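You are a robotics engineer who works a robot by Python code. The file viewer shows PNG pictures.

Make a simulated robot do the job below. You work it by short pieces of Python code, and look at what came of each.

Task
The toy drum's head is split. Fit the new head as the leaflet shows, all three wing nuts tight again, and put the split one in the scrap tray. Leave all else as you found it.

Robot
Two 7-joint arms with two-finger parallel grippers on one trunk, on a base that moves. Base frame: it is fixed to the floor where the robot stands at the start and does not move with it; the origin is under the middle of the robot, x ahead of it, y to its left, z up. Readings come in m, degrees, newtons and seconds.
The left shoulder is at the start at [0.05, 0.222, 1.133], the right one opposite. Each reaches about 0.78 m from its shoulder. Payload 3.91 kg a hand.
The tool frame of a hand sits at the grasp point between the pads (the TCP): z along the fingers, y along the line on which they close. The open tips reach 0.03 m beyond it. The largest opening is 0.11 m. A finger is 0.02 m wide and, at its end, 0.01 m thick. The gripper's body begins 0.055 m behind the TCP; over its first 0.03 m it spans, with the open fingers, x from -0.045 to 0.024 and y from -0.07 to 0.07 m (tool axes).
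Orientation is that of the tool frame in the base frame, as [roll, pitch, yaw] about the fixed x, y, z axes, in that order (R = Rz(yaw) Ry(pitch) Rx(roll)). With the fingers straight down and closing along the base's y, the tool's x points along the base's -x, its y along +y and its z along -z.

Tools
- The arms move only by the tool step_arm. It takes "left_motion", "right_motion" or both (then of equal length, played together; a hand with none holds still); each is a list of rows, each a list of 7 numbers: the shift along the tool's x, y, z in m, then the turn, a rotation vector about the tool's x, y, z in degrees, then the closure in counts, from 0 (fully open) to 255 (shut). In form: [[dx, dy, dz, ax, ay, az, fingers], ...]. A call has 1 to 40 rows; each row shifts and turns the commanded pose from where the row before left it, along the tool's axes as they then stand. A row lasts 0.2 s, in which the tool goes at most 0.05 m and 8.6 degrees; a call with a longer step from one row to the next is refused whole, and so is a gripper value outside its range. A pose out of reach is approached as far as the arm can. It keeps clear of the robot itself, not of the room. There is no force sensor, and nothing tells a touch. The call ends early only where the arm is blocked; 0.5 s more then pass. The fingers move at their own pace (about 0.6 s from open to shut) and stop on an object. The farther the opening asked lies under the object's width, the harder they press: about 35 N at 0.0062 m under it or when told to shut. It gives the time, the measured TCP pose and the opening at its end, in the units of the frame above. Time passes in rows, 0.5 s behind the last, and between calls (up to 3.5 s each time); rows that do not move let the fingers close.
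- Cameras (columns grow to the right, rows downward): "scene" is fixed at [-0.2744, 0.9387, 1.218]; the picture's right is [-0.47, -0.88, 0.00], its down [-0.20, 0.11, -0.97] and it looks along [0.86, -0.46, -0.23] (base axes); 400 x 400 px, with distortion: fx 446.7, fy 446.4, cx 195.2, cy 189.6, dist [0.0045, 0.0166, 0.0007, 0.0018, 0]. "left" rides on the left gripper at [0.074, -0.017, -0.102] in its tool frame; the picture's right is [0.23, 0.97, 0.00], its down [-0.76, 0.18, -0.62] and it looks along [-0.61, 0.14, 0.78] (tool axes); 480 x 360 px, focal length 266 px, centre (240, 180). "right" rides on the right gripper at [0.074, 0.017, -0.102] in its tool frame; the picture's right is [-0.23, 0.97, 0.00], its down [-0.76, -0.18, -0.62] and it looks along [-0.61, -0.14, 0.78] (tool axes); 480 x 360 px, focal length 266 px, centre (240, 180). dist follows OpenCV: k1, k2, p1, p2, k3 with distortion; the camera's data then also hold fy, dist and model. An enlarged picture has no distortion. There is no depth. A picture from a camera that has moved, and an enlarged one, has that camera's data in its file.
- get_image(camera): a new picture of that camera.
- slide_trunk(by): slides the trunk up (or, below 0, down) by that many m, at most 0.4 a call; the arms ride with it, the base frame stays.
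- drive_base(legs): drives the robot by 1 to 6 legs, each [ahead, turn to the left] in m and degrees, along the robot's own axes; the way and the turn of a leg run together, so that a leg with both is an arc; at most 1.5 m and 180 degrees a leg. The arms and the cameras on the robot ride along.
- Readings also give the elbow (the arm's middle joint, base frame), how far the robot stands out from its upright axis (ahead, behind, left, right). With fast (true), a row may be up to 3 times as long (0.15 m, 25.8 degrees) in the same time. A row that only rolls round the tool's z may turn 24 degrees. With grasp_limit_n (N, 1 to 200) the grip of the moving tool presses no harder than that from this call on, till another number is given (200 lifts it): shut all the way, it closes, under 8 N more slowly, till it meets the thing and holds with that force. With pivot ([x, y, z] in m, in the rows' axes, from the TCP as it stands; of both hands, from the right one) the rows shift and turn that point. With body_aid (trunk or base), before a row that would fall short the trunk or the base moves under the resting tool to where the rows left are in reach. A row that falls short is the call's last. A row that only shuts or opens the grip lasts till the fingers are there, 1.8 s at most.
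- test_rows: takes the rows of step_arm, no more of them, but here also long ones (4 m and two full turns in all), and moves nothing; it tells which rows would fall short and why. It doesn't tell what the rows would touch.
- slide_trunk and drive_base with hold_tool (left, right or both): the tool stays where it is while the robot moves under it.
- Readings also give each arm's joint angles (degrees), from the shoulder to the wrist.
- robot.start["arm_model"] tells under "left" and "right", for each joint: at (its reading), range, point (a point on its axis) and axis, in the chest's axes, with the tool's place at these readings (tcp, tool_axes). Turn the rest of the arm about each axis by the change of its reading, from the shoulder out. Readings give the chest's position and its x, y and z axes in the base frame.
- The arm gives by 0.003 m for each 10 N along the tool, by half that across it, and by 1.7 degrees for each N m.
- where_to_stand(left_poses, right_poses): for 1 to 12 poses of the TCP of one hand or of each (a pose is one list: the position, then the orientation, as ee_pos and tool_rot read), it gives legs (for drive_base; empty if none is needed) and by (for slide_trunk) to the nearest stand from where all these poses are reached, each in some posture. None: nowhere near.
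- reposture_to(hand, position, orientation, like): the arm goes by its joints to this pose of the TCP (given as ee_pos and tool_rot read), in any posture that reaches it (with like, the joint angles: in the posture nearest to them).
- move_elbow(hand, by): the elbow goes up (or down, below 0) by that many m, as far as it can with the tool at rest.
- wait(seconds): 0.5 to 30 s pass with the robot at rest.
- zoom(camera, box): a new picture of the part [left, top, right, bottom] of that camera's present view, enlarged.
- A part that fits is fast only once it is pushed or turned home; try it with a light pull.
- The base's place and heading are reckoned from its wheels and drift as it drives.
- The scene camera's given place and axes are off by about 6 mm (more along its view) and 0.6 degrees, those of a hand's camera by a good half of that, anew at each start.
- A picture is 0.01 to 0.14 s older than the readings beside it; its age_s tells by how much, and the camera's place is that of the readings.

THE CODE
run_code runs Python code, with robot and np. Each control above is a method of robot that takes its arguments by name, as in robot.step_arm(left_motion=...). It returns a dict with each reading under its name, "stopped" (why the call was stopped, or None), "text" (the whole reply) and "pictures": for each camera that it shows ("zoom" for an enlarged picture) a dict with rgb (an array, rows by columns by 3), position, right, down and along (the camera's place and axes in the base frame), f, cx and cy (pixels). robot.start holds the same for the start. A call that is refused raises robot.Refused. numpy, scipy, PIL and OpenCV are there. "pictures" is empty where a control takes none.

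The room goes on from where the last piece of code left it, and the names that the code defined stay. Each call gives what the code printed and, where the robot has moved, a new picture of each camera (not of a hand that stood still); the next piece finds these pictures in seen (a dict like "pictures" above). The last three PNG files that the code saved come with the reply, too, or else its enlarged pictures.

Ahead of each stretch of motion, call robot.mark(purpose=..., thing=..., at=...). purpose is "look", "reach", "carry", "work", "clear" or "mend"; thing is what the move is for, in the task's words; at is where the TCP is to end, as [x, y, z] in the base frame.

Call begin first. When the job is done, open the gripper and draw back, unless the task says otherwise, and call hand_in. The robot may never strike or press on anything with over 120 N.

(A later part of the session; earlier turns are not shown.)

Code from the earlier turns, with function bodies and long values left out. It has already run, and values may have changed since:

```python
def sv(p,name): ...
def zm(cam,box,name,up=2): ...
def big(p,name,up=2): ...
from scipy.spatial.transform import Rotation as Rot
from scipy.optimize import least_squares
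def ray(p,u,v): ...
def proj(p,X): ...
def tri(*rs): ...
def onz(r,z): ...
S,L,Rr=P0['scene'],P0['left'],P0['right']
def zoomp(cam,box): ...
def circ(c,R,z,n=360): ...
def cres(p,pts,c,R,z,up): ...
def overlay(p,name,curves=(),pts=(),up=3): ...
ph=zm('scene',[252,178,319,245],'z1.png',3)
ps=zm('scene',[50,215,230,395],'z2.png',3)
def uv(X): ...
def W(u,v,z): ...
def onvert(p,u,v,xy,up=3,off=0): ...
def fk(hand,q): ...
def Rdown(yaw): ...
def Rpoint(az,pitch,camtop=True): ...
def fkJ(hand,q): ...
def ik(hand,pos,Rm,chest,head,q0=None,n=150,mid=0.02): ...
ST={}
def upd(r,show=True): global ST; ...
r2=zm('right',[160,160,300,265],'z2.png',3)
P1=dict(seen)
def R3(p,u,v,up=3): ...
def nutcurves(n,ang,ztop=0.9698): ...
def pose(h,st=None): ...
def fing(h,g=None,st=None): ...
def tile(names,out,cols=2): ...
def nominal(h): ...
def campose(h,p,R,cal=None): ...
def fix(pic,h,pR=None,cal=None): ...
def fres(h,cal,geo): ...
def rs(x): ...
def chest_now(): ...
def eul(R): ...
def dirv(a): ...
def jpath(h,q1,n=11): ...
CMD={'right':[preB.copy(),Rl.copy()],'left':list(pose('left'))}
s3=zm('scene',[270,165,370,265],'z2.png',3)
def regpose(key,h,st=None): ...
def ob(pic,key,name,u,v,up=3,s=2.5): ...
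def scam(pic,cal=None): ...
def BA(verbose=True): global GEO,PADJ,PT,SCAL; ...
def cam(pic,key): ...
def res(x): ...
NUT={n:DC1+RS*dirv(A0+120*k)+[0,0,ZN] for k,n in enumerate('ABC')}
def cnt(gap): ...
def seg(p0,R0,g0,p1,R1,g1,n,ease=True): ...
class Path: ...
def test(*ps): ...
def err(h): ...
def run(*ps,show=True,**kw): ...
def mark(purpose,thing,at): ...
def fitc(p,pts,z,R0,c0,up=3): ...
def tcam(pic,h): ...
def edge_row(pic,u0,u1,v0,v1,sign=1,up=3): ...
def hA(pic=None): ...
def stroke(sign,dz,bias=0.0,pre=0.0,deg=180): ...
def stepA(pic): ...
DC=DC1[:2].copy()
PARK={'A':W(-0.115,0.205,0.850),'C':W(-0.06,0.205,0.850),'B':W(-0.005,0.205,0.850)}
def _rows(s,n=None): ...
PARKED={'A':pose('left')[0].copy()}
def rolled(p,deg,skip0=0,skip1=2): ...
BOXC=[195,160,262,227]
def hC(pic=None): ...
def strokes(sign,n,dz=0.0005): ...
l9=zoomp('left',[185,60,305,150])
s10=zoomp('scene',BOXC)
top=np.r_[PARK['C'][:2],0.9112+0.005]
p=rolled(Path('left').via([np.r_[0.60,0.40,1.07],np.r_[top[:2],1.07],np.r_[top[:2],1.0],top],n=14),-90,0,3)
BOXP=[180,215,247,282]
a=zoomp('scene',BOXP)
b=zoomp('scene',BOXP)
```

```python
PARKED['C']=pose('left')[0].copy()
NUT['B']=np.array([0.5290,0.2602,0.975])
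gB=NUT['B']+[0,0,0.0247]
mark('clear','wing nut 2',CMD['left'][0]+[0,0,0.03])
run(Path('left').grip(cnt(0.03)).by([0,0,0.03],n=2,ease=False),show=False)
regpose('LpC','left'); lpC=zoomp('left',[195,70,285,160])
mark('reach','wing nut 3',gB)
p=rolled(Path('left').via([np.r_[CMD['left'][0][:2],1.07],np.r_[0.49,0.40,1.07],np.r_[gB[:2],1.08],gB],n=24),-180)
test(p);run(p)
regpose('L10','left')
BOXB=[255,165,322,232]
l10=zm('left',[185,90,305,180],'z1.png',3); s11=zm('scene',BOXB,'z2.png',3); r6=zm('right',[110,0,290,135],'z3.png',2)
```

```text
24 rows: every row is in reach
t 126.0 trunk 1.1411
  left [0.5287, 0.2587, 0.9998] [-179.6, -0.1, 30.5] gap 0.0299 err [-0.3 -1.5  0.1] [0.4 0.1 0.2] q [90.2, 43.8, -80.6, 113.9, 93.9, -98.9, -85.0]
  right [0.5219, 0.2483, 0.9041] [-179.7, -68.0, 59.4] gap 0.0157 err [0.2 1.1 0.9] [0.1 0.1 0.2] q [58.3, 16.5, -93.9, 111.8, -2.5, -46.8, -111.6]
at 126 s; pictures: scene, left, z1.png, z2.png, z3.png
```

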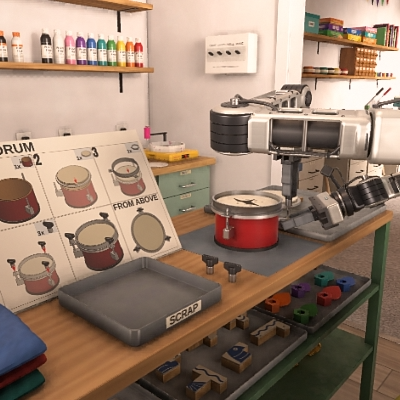

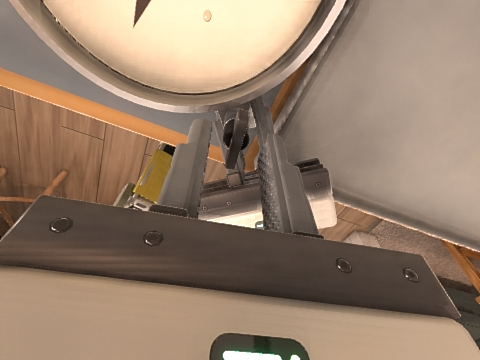

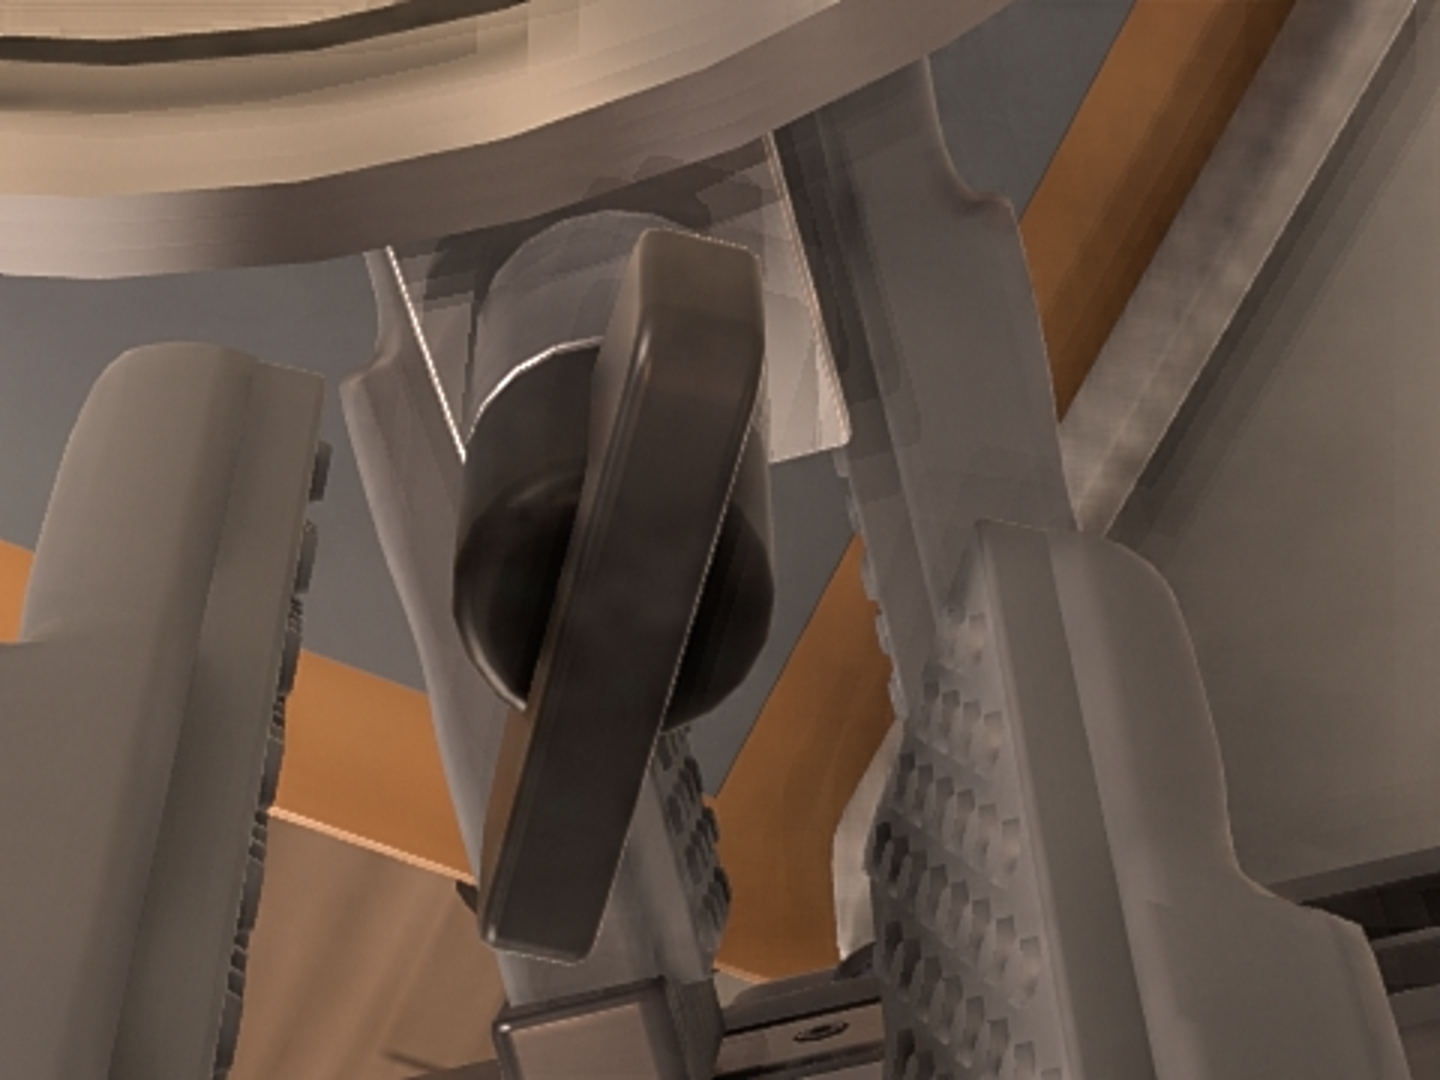

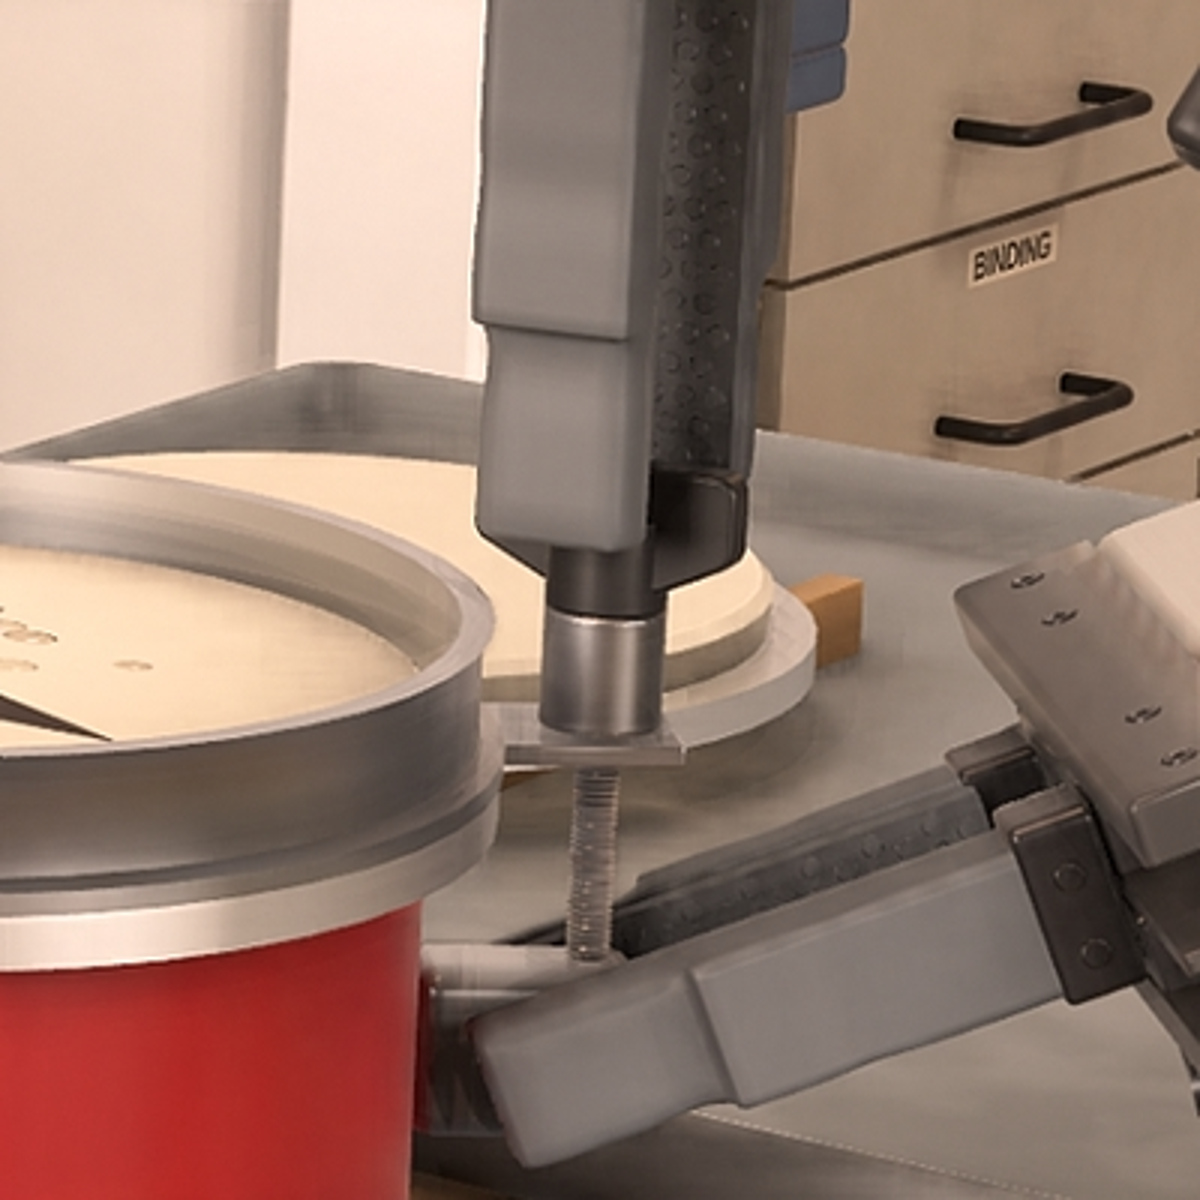

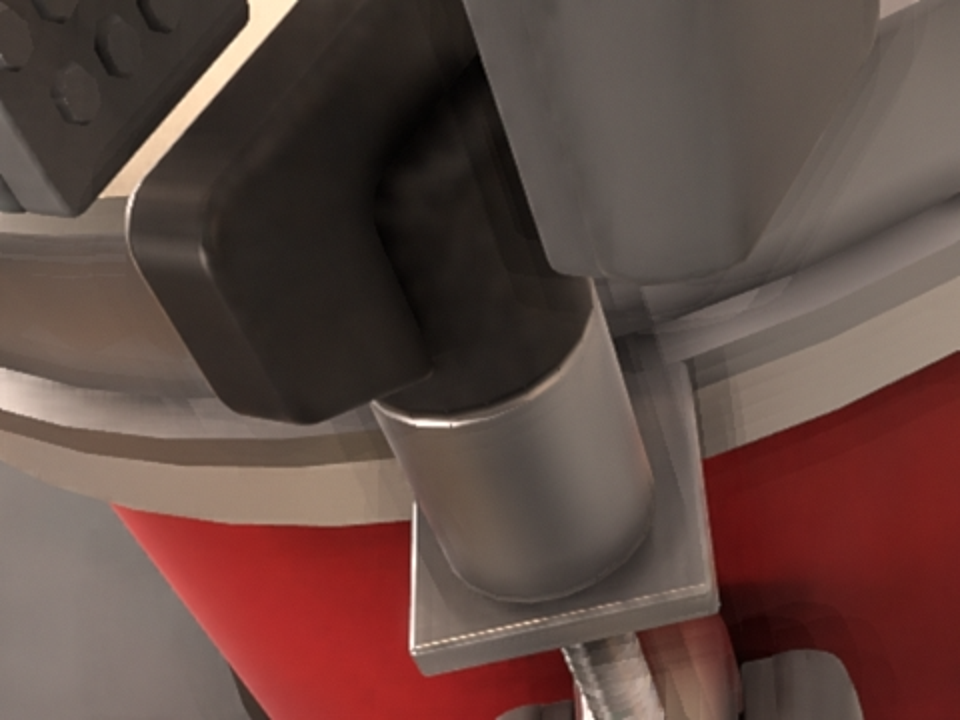

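```python
s12=scam(zm('scene',[255,120,385,250],'z1.png',3))
pr,Rr_=pose('right'); cpos=pr+Rr_@[0.074,0.017,-0.102]; print(cpos,np.linalg.norm(cpos[:2]-gB[:2]))
overlay(s12,'z1.png',[circ(gB,0.083,gB[2]+0.055),circ(gB,0.10,gB[2]+0.085)],[cpos])
```

```text
[0.503  0.1819 1.0109] 0.08249822294211158
at 126 s; pictures: z1.png
```

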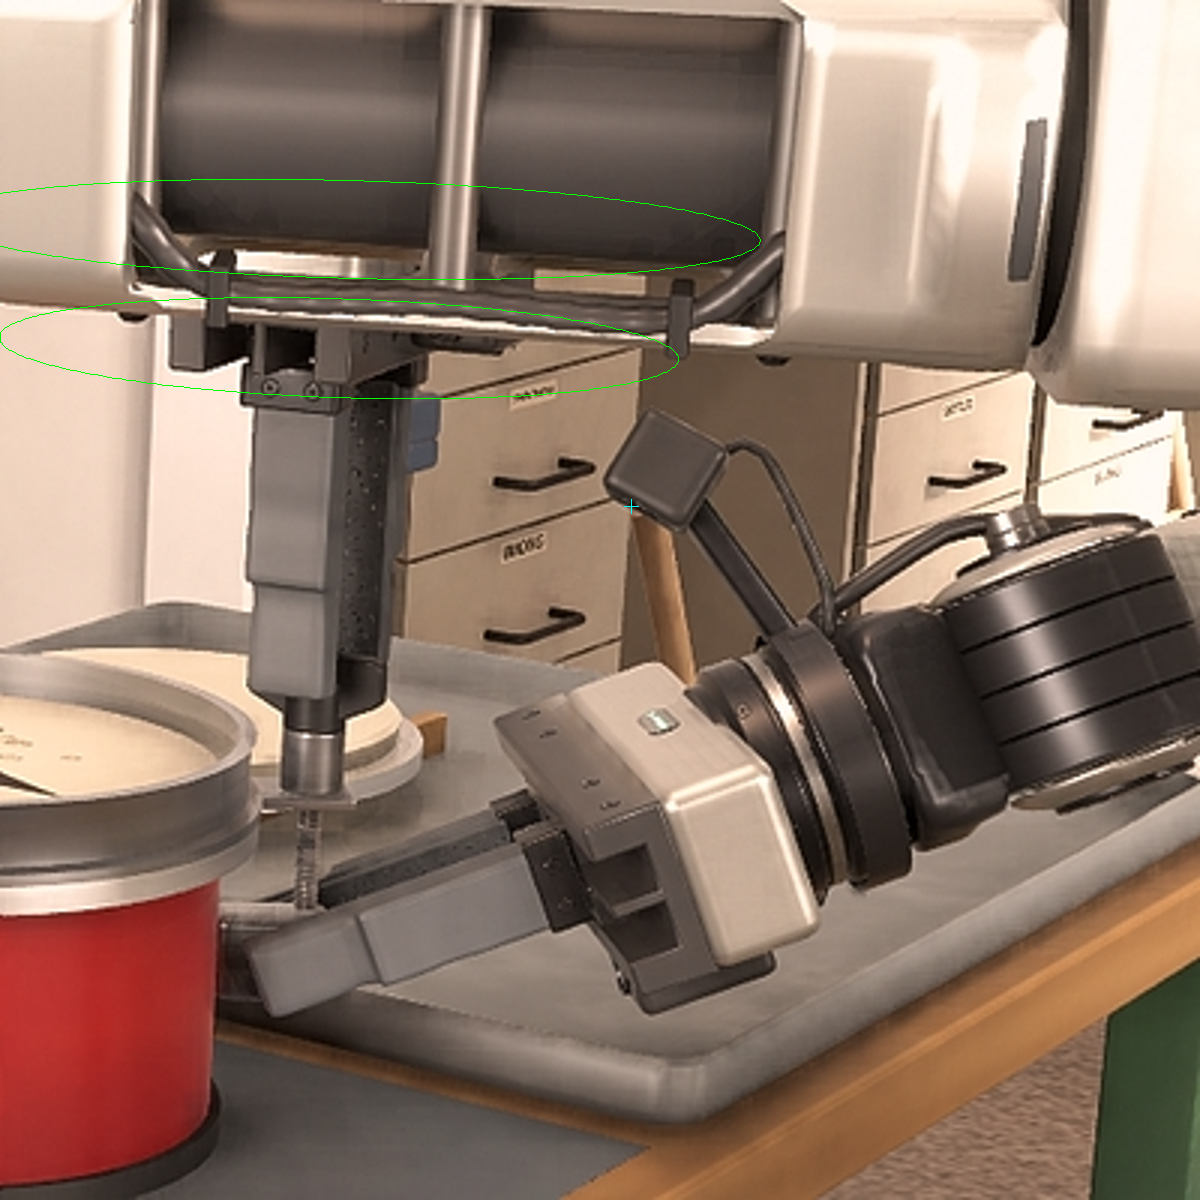

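```python
R_=CMD['left'][1]
gB=CMD['left'][0]+R_@[0.0006,-0.0002,0]
def hB(pic=None):
    pic=pic or zoomp('scene',BOXB); return round((620-edge_row(pic,580,625,540,640))*0.134,2)
print(hB(s11))
test(Path('left').to(gB,g=255,n=1).grip(255,2).twist(12,0,step=12).twist(233,0.0007))
mark('work','wing nut 3 (unscrew)',gB)
run(Path('left').to(gB,g=255,n=1).grip(255,2),show=False);print(ST['left_finger_gap'],ST['left_ee_pos']); BPOS=pose('left')[0]
assert ST['left_finger_gap']<0.008
r=run(Path('left').twist(12,0,step=12).twist(233,0.0007).grip(255)); print(hB())
assert not r['stopped']
strokes(1,2);print(hB())
s9=zm('scene',BOXB,'z2.png',3)
```

```text
0.14
15 rows: every row is in reach
0.0047 [0.5291, 0.2595, 0.9996]
t 129.8 trunk 1.1391
  left [0.5289, 0.2605, 1.0015] [179.9, -0.1, -84.4] gap 0.0047 err [-0.5 -0.2  1.1] [-0.1  0.1  0.3] q [96.4, 44.5, -87.4, 113.6, 97.1, -94.6, 159.3]
  right [0.5218, 0.2482, 0.9042] [-179.8, -67.9, 59.5] gap 0.0157 err [0.1 1.  1. ] [-0.   0.1  0.2] q [58.6, 16.5, -93.9, 111.9, -2.1, -46.9, -111.8]
0.75
gap 0.0047 err [-0.6 -1.3  0.6] [-0.   0.1  0.3] q7 159.4 t 139.3
1.81
at 139 s; pictures: scene, left, z2.png
```

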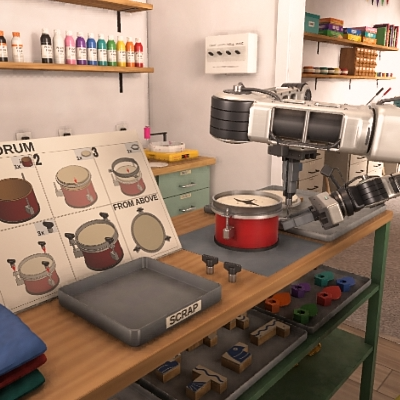

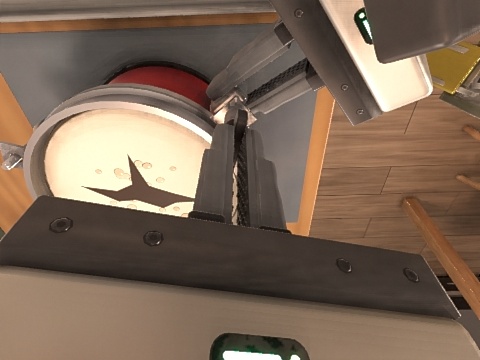

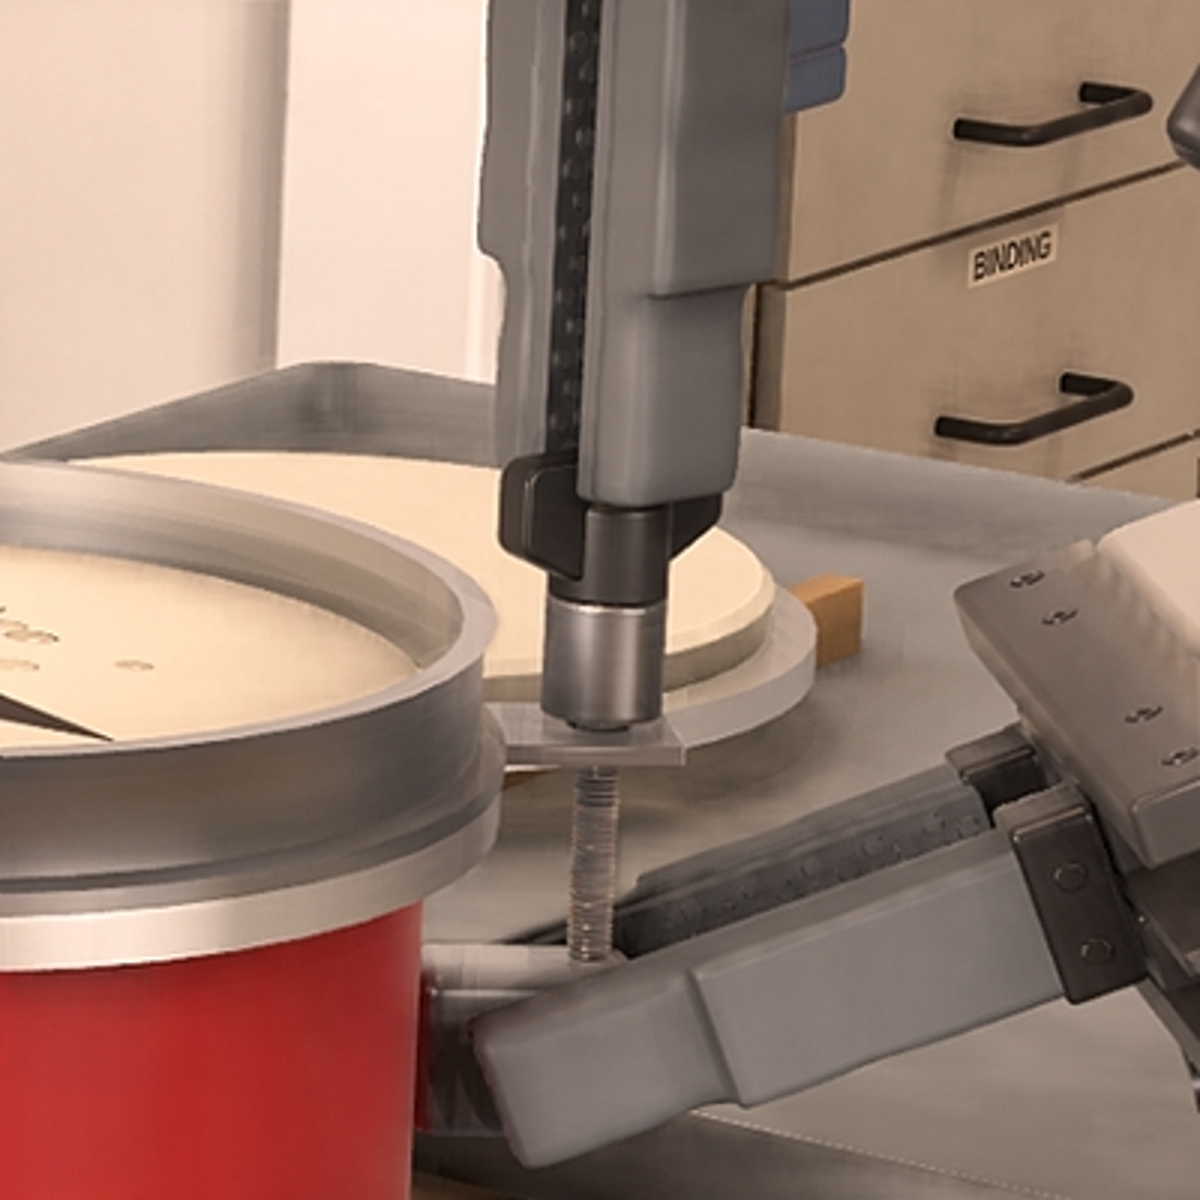

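```python
strokes(1,2);print(hB())
strokes(1,2);print(hB())
strokes(1,1);print(hB())
run(Path('left').by([0,0,0.003],n=1));print(hB())
s9=zm('scene',BOXB,'z2.png',3)
```

```text
gap 0.0047 err [-1.3 -0.9  2.4] [ 0.2 -0.1 -0.4] q7 158.9 t 148.7
2.74
gap 0.0047 err [ 1. -1.  1.] [ 0.2 -0.2 -0.1] q7 159.2 t 158.2
3.81
gap 0.0047 err [ 1.5 -1.3  0.9] [-0.   0.1  0. ] q7 159.1 t 163.1
4.18
t 163.5 trunk 1.1407
  left [0.5304, 0.2612, 1.005] [179.9, 0.0, -84.7] gap 0.0047 err [ 1.   0.5 -1.9] [-0.   0.1  0. ] q [96.9, 44.3, -87.3, 113.4, 97.6, -94.9, 159.2]
  right [0.5219, 0.2481, 0.9041] [-180.0, -68.1, 59.6] gap 0.0157 err [0.2 0.9 0.9] [ 0.1 -0.1  0.1] q [58.5, 16.5, -93.9, 111.9, -2.4, -46.9, -111.7]
4.51
at 164 s; pictures: scene, left, z2.png
```

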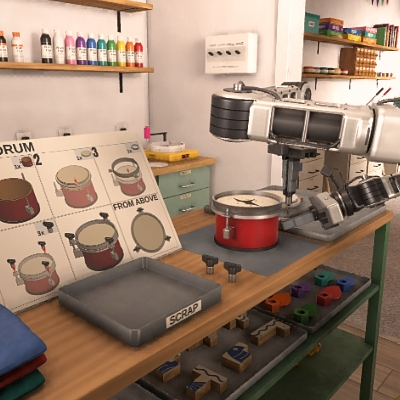

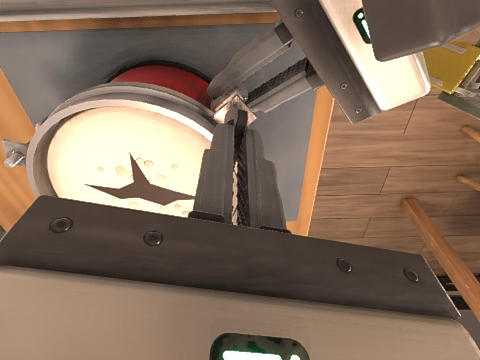

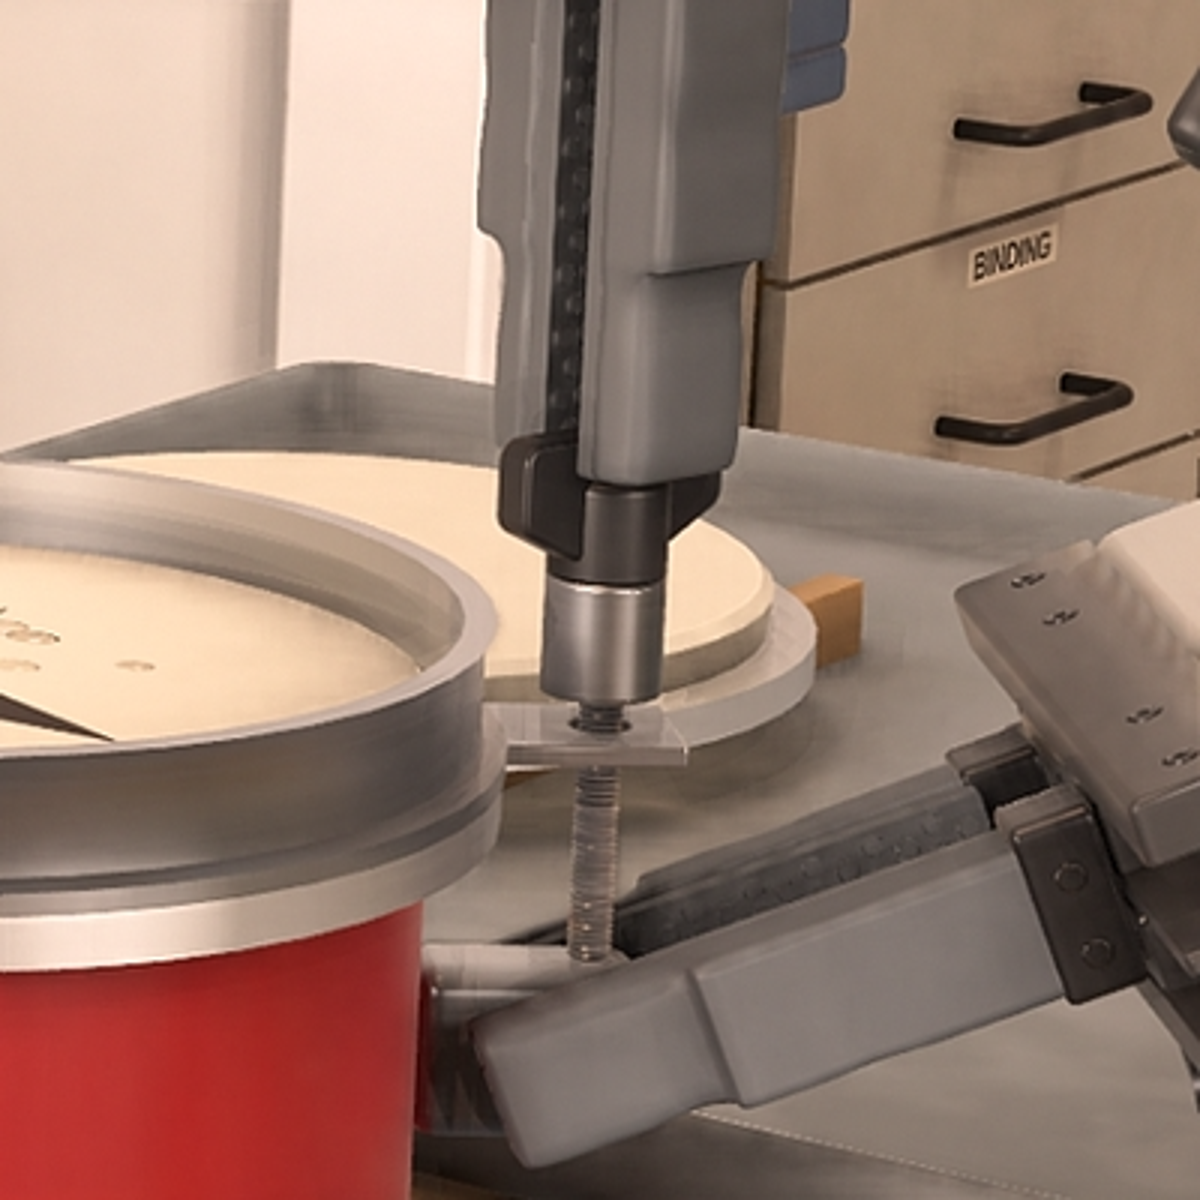

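```python
run(Path('left').by([0,0,0.003],n=1));print(hB())
s9=zm('scene',BOXB,'z2.png',2)
```

```text
t 164.2 trunk 1.1408
  left [0.5284, 0.2591, 1.0106] [179.9, 0.0, -84.7] gap 0.0047 err [-1.  -1.6  0.7] [-0.   0.1  0. ] q [97.3, 44.2, -87.0, 113.3, 98.1, -95.3, 159.2]
  right [0.5219, 0.2481, 0.9041] [-180.0, -68.1, 59.6] gap 0.0157 err [0.2 0.9 0.9] [ 0.1 -0.1  0.1] q [58.4, 16.5, -93.9, 111.9, -2.4, -46.8, -111.7]
8.31
at 164 s; pictures: scene, left, z2.png
```

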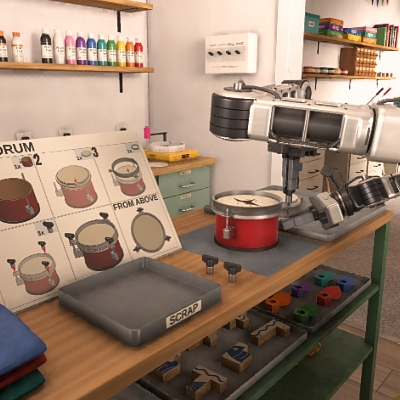

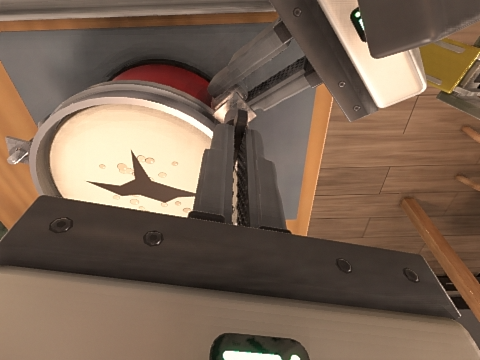

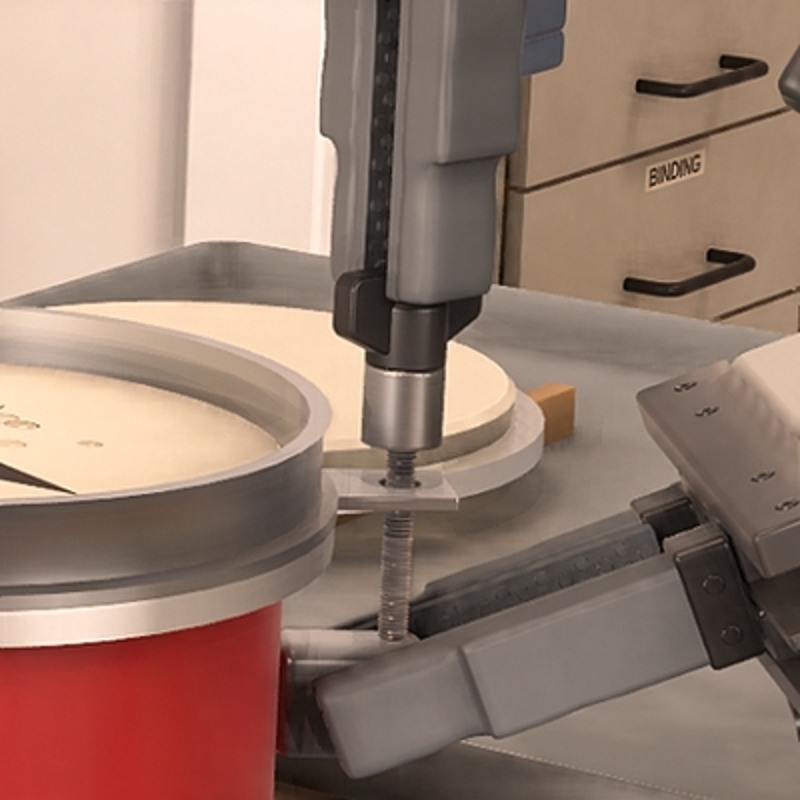

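```python
Rf=cam(P1['right'],'R1'); Lf=cam(P1['left'],'L1'); r2c=cam(r2,'R1'); phc=cam(ph,'S'); psc=cam(ps,'S'); Sc=scam(S)
def rect(u0,u1,v0,v1,z): return np.array([W(u0,v0,z),W(u0,v1,z),W(u1,v1,z),W(u1,v0,z),W(u0,v0,z)])
def dense(C,n=30): return np.concatenate([np.linspace(C[i],C[i+1],n) for i in range(len(C)-1)])
s3c=cam(s3,'S')
b=onz(R3(s3c,700,922),0.849); print('parts tray NL',uv(b),onvert(s3c,700,845,b)[2])
b=onz(R3(psc,568,880),0.849); t=onvert(psc,568,772,b); print('scrap',uv(b),t[2])
for q in [(568,772),(1142,470),(628,279),(55,500)]: print(uv(onz(R3(psc,*q),t[2])))
# new head
def rs(x): return np.array(cres(r2c,[(720,335),(500,385),(350,490),(281,630),(330,765),(940,375),(1100,490),(1160,640)],x[:2],x[2],x[3],3)+cres(phc,[(870,400),(800,457),(740,477)],x[:2],x[2],x[3],3))
g=least_squares(rs,[0.80,0.10,0.0847,0.874],diff_step=3e-4,x_scale=0.001);print('head',g.x,uv(g.x),g.fun.round(0)); NH=g.x.copy()
for q in [(137,655),(160,676),(1116,275),(1128,300),(1302,590),(1316,614)]: print(uv(onz(R3(r2c,*q),NH[3]-0.007)))
big(P1['right'],'z1.png',3)
overlay(Rf,'z1.png',[dense(rect(-0.15,0.22,-0.50,-0.135,0.869)),circ(W(-0.06,-0.385,0),0.0847,0.853)])
overlay(Lf,'z2.png',[dense(rect(-0.15,0.052,0.285,0.487,0.875))])
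```

```text
parts tray NL [-0.1497 -0.1295] 0.8651532825662351
scrap [-0.1474  0.4766] 0.8745976354726996
[-0.1479  0.476 ]
[-0.1452  0.2772]
[0.0564 0.2767]
[0.0499 0.4779]
head [0.7964 0.0989 0.0837 0.8778] [ 0.1209 -0.3056] [ 3.  8. 11.  3.  1.  5.  1.  3.  8.  2.  4.]
[ 0.0727 -0.4097]
[ 0.0797 -0.4093]
[ 0.0708 -0.2018]
[ 0.077  -0.2022]
[ 0.1591 -0.2014]
[ 0.1666 -0.2014]
at 164 s; pictures: z1.png, z2.png
```

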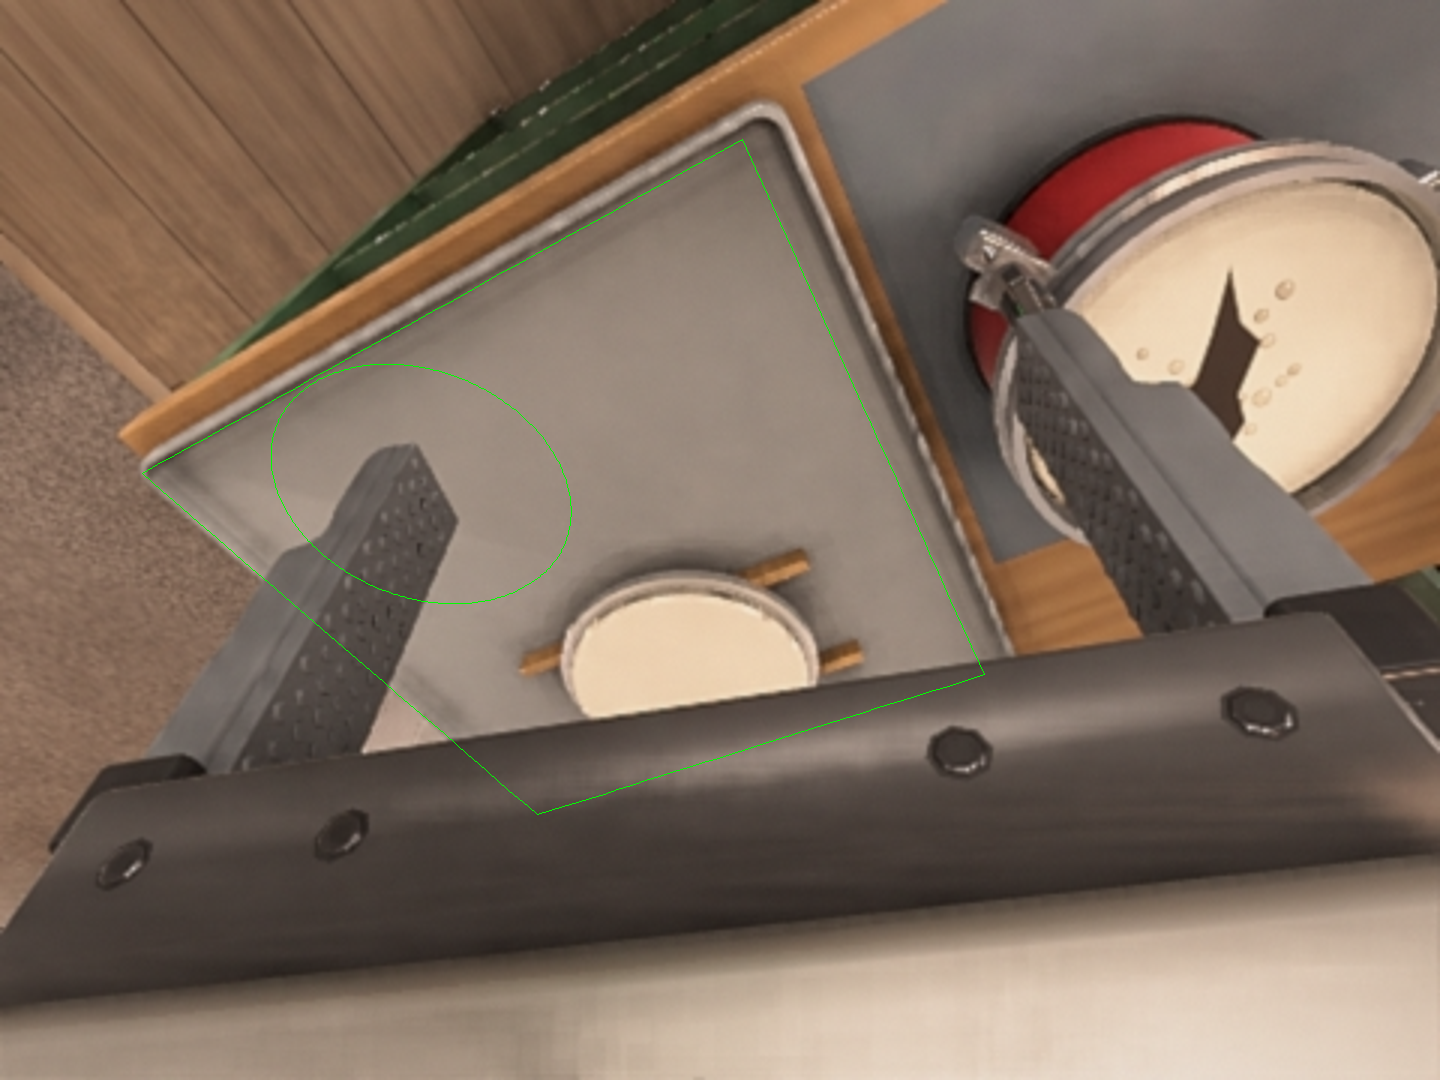

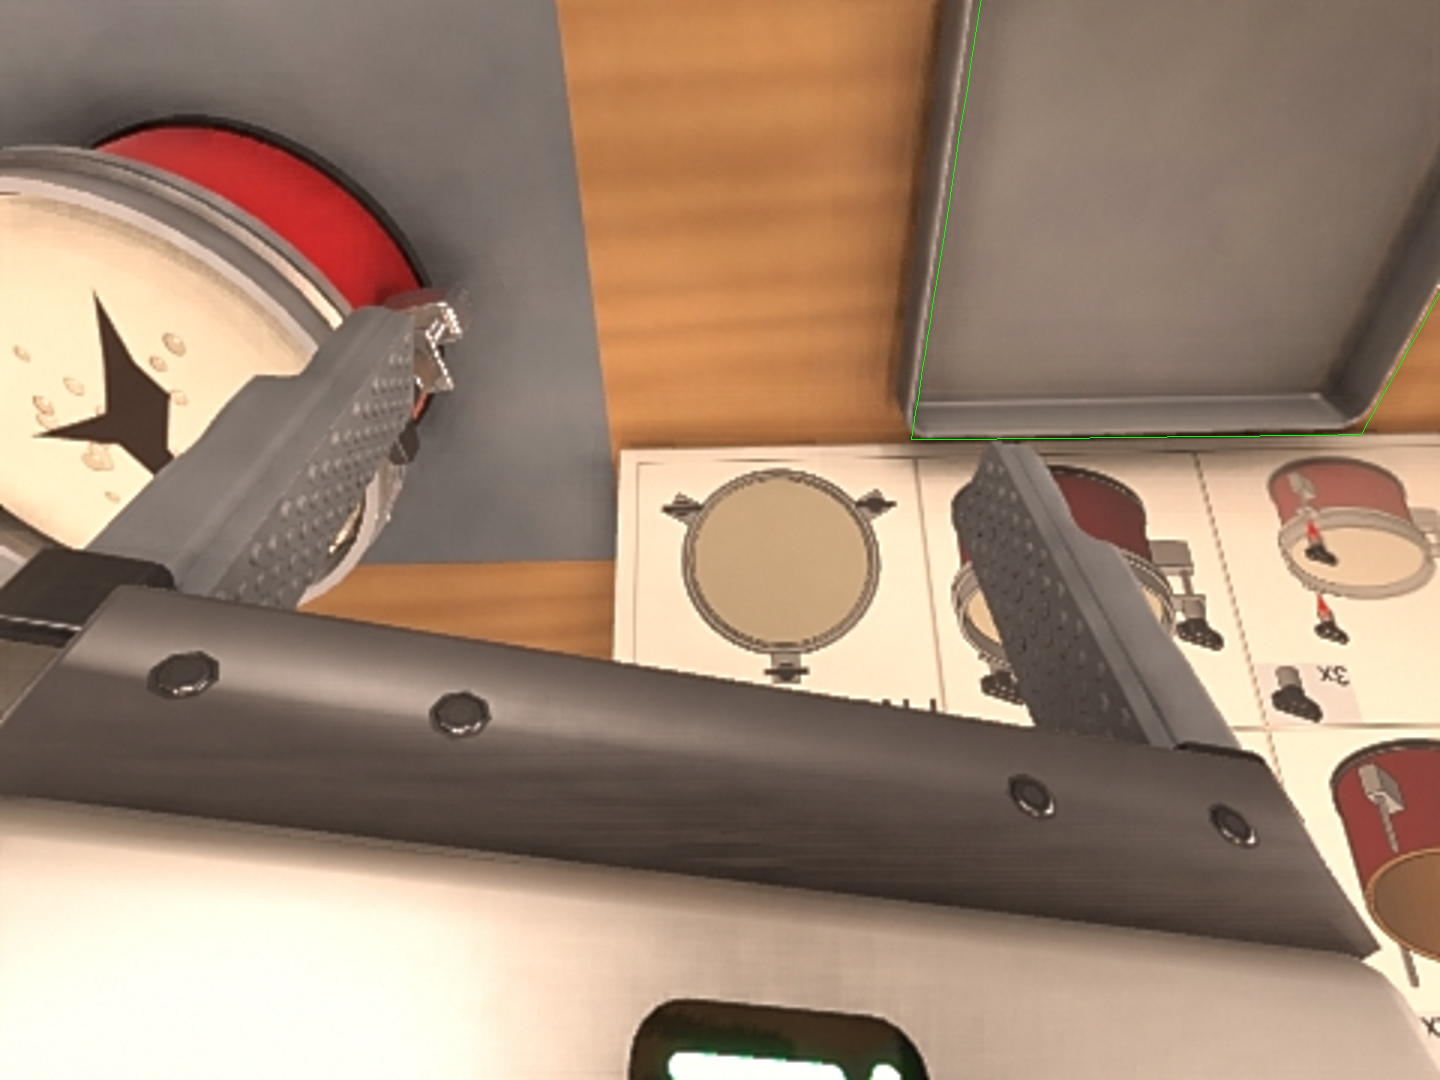

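```python
def Rhand(az,lean=0):   # camera on the outer side, fingers leaning inward by lean
    l=np.radians(lean); r=dirv(az); z=-np.sin(l)*r-np.cos(l)*np.array([0,0,1.]); x=np.cos(l)*r-np.sin(l)*np.array([0,0,1.])
    return np.stack([x,np.cross(z,x),z],1)
def hold(c,az,a0,zv,lean=0):  # TCP pose with the fingertips' inner corner at a0 from the centre, height zv
    R=Rhand(az,lean); return np.r_[c[:2],zv]+a0*dirv(az)-R@[-0.01,0,0.03],R
def simq(p,step=2):
    ch,hd=chest_now(); q=np.array(ST[p.h+'_joint angles'])
    for i,(x,R,g) in enumerate(p.pts):
        q,e,el=ik(p.h,x,R,ch,hd,q,n=30,mid=0.01)
        if i%step==0 or i==len(p.pts)-1:
            tp=x+0.03*R[:,2]; print(i,q,e,'tip',tp.round(3),'r',np.linalg.norm(tp[:2]-DC).round(3),'cam',(x+R@[0.085,0,-0.11]).round(3),'elb',el)
DC1=np.array([0.5784,0.3450,0]);DC=DC1[:2].copy()
pR,RR=hold(DC1,255,0.0652+0.004,0.941+0.035)
p0,R0=CMD['right']; back=p0-0.035*R0[:,2]
def twostage(p,ctrl,Rend,n,g=None,roll=None):
    # tilt and roll blended: R = tilt(s) * R0 * Rz(roll*s)
    R0=p.R; k=len(p.pts); p.via(ctrl,n=n,g=g)
    Qz=lambda a: Rot.from_euler('z',a,degrees=True).as_matrix()
    rv=Rot.from_matrix(Rend@(R0@Qz(roll)).T).as_rotvec()
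    for i in range(n):
        s=(i+1)/n; x,_,gg=p.pts[k+i]; p.pts[k+i]=(x,Rot.from_rotvec(rv*s).as_matrix()@R0@Qz(roll*s),gg)
    p.R=p.pts[-1][1]; return p
for roll in (165,-195):
    p=Path('right').grip(cnt(0.04)).to(back,n=2,ease=False)
    twostage(p,[back+[-0.02,-0.035,0.06],pR+[-0.01,-0.06,0.04],pR],RR,26,0,roll)
    print(roll,np.abs(np.array(p.rows())[:,3:6]).max(0),np.linalg.norm(np.array(p.rows())[:,3:6],axis=1).max()); simq(p,4)
```

```text
165 [2.6 2.6 6.4] 6.931810730249349
0 [  59.   17.  -95.  112.   -3.  -47. -111.] 0.0 tip [0.536 0.271 0.892] r 0.085 cam [0.486 0.187 1.023] elb [ 0.481 -0.189  0.989]
4 [  61.   21.  -92.  122.    7.  -55. -104.] 0.0 tip [0.517 0.238 0.909] r 0.123 cam [0.489 0.154 1.047] elb [ 0.484 -0.211  1.001]
8 [ 63.  19. -84. 124.  27. -66. -90.] 0.0 tip [0.513 0.228 0.926] r 0.134 cam [0.523 0.141 1.065] elb [ 0.492 -0.199  1.012]
12 [ 69.  15. -77. 120.  45. -77. -70.] 0.0 tip [0.517 0.22  0.951] r 0.139 cam [0.55  0.126 1.081] elb [ 0.508 -0.178  1.042]
16 [ 80.  10. -76. 110.  63. -82. -48.] 0.0 tip [0.53  0.223 0.976] r 0.131 cam [0.568 0.119 1.096] elb [ 0.522 -0.151  1.092]
20 [ 89.   3. -79.  94.  77. -84. -29.] 0.0 tip [0.547 0.238 0.989] r 0.111 cam [0.572 0.128 1.107] elb [ 0.524 -0.113  1.139]
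24 [ 94.  -7. -83.  76.  87. -88. -11.] 0.0 tip [0.557 0.257 0.985] r 0.091 cam [0.559 0.153 1.111] elb [ 0.512 -0.062  1.163]
28 [ 95. -18. -85.  56.  92. -96.   5.] 0.0 tip [0.558 0.268 0.976] r 0.079 cam [0.536 0.186 1.116] elb [ 0.491 -0.011  1.167]
-195 [2.6 2.7 7.6] 8.051086883148137
0 [  59.   17.  -95.  112.   -3.  -47. -111.] 0.0 tip [0.536 0.271 0.892] r 0.085 cam [0.486 0.187 1.023] elb [ 0.481 -0.189  0.989]
4 [  72.   20. -102.  122.    5.  -54. -119.] 0.0 tip [0.517 0.238 0.909] r 0.123 cam [0.454 0.175 1.047] elb [ 0.506 -0.203  1.047]
8 [  98.   14. -114.  124.   25.  -50. -136.] 0.0 tip [0.513 0.228 0.926] r 0.134 cam [0.424 0.194 1.06 ] elb [ 0.523 -0.17   1.173]
12 [ 128.    1. -127.  120.   46.  -29. -155.] 0.0 tip [0.517 0.22  0.951] r 0.139 cam [0.407 0.195 1.07 ] elb [ 0.468 -0.114  1.314]
16 [ 153.  -19. -141.  110.   23.    7. -140.] 0.0 tip [0.53  0.223 0.976] r 0.131 cam [0.413 0.185 1.084] elb [ 0.356 -0.027  1.381]
20 [ 138.  -11. -130.   94.  -39.   34. -117.] 0.0 tip [0.547 0.238 0.989] r 0.111 cam [0.441 0.177 1.098] elb [ 0.421 -0.058  1.349]
24 [ 111.   -8. -103.   76.  -70.   71. -139.] 0.0 tip [0.557 0.257 0.985] r 0.091 cam [0.484 0.176 1.108] elb [ 0.494 -0.06   1.242]
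28 [  98.  -18.  -90.   56.  -82.   92. -170.] 0.0167 tip [0.558 0.268 0.976] r 0.079 cam [0.536 0.186 1.116] elb [ 0.489 -0.012  1.181]
at 164 s; pictures: none, as the robot has not moved
```

```python
mark('carry','wing nut 3',PARK['B']+[0,0,0.061])
run(Path('left').by([0,0,0.018],n=2),show=False)
regpose('L11','left'); l11=zoomp('left',[185,60,305,150]); s13=zoomp('scene',BOXB); r7=zoomp('right',[110,0,290,135])
big(l11,'z1.png',3);big(s13,'z2.png',2);big(r7,'z3.png',2)
pR,RR=hold(DC1,255,0.0652+0.005,0.948+0.03,15)
pr_=Path('right').grip(cnt(0.04)).to(back,n=2,ease=False)
twostage(pr_,[back+[-0.02,-0.035,0.05],pR+[-0.01,-0.05,0.03],pR],RR,22,0,165)
print(np.linalg.norm(np.array(pr_.rows())[:,3:6],axis=1).max()); simq(pr_,3)
top=np.r_[PARK['B'][:2],0.9112+0.005]
pl_=rolled(Path('left').via([np.r_[0.52,0.35,1.06],np.r_[top[:2],1.07],np.r_[top[:2],1.0],top],n=14),-65,0,3)
print(np.array([q for q,_,_ in pl_.pts]).round(3))
test(pl_,pr_)
```

```text
8.01498596380555
0 [  59.   17.  -95.  112.   -3.  -47. -111.] 0.0 tip [0.536 0.271 0.892] r 0.085 cam [0.486 0.187 1.023] elb [ 0.481 -0.189  0.989]
3 [  60.   22.  -94.  122.    2.  -52. -106.] 0.0 tip [0.518 0.241 0.907] r 0.121 cam [0.481 0.155 1.042] elb [ 0.481 -0.214  0.997]
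6 [ 60.  21. -87. 124.  17. -60. -94.] 0.0 tip [0.514 0.232 0.919] r 0.13 cam [0.512 0.14  1.054] elb [ 0.483 -0.211  1.   ]
9 [ 61.  19. -79. 124.  32. -69. -80.] 0.0 tip [0.515 0.224 0.937] r 0.137 cam [0.537 0.123 1.064] elb [ 0.488 -0.2    1.005]
12 [ 66.  15. -73. 120.  45. -76. -62.] 0.0 tip [0.522 0.223 0.958] r 0.134 cam [0.557 0.11  1.072] elb [ 0.501 -0.181  1.027]
15 [ 73.  11. -72. 112.  57. -80. -42.] 0.0 tip [0.535 0.229 0.976] r 0.124 cam [0.566 0.106 1.079] elb [ 0.515 -0.158  1.06 ]
18 [ 80.   6. -74. 101.  68. -82. -23.] 0.0 tip [0.548 0.243 0.985] r 0.107 cam [0.565 0.113 1.083] elb [ 0.522 -0.132  1.097]
21 [ 86.   0. -77.  89.  76. -83.  -5.] 0.0 tip [0.556 0.258 0.982] r 0.09 cam [0.55  0.13  1.084] elb [ 0.522 -0.101  1.124]
24 [ 89.  -5. -80.  77.  83. -85.  13.] 0.0 tip [0.558 0.268 0.975] r 0.08 cam [0.527 0.154 1.089] elb [ 0.515 -0.07   1.139]
[[0.528 0.276 1.033]
 [0.526 0.295 1.038]
 [0.524 0.319 1.043]
 [0.521 0.347 1.047]
 [0.518 0.376 1.049]
 [0.515 0.408 1.049]
 [0.512 0.44  1.046]
 [0.509 0.472 1.038]
 [0.507 0.5   1.024]
 [0.505 0.52  1.002]
 [0.504 0.531 0.977]
 [0.503 0.535 0.952]
 [0.503 0.536 0.932]
 [0.503 0.536 0.916]]
25 rows: every row is in reach
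at 165 s; pictures: scene, left, z1.png, z2.png, z3.png
```

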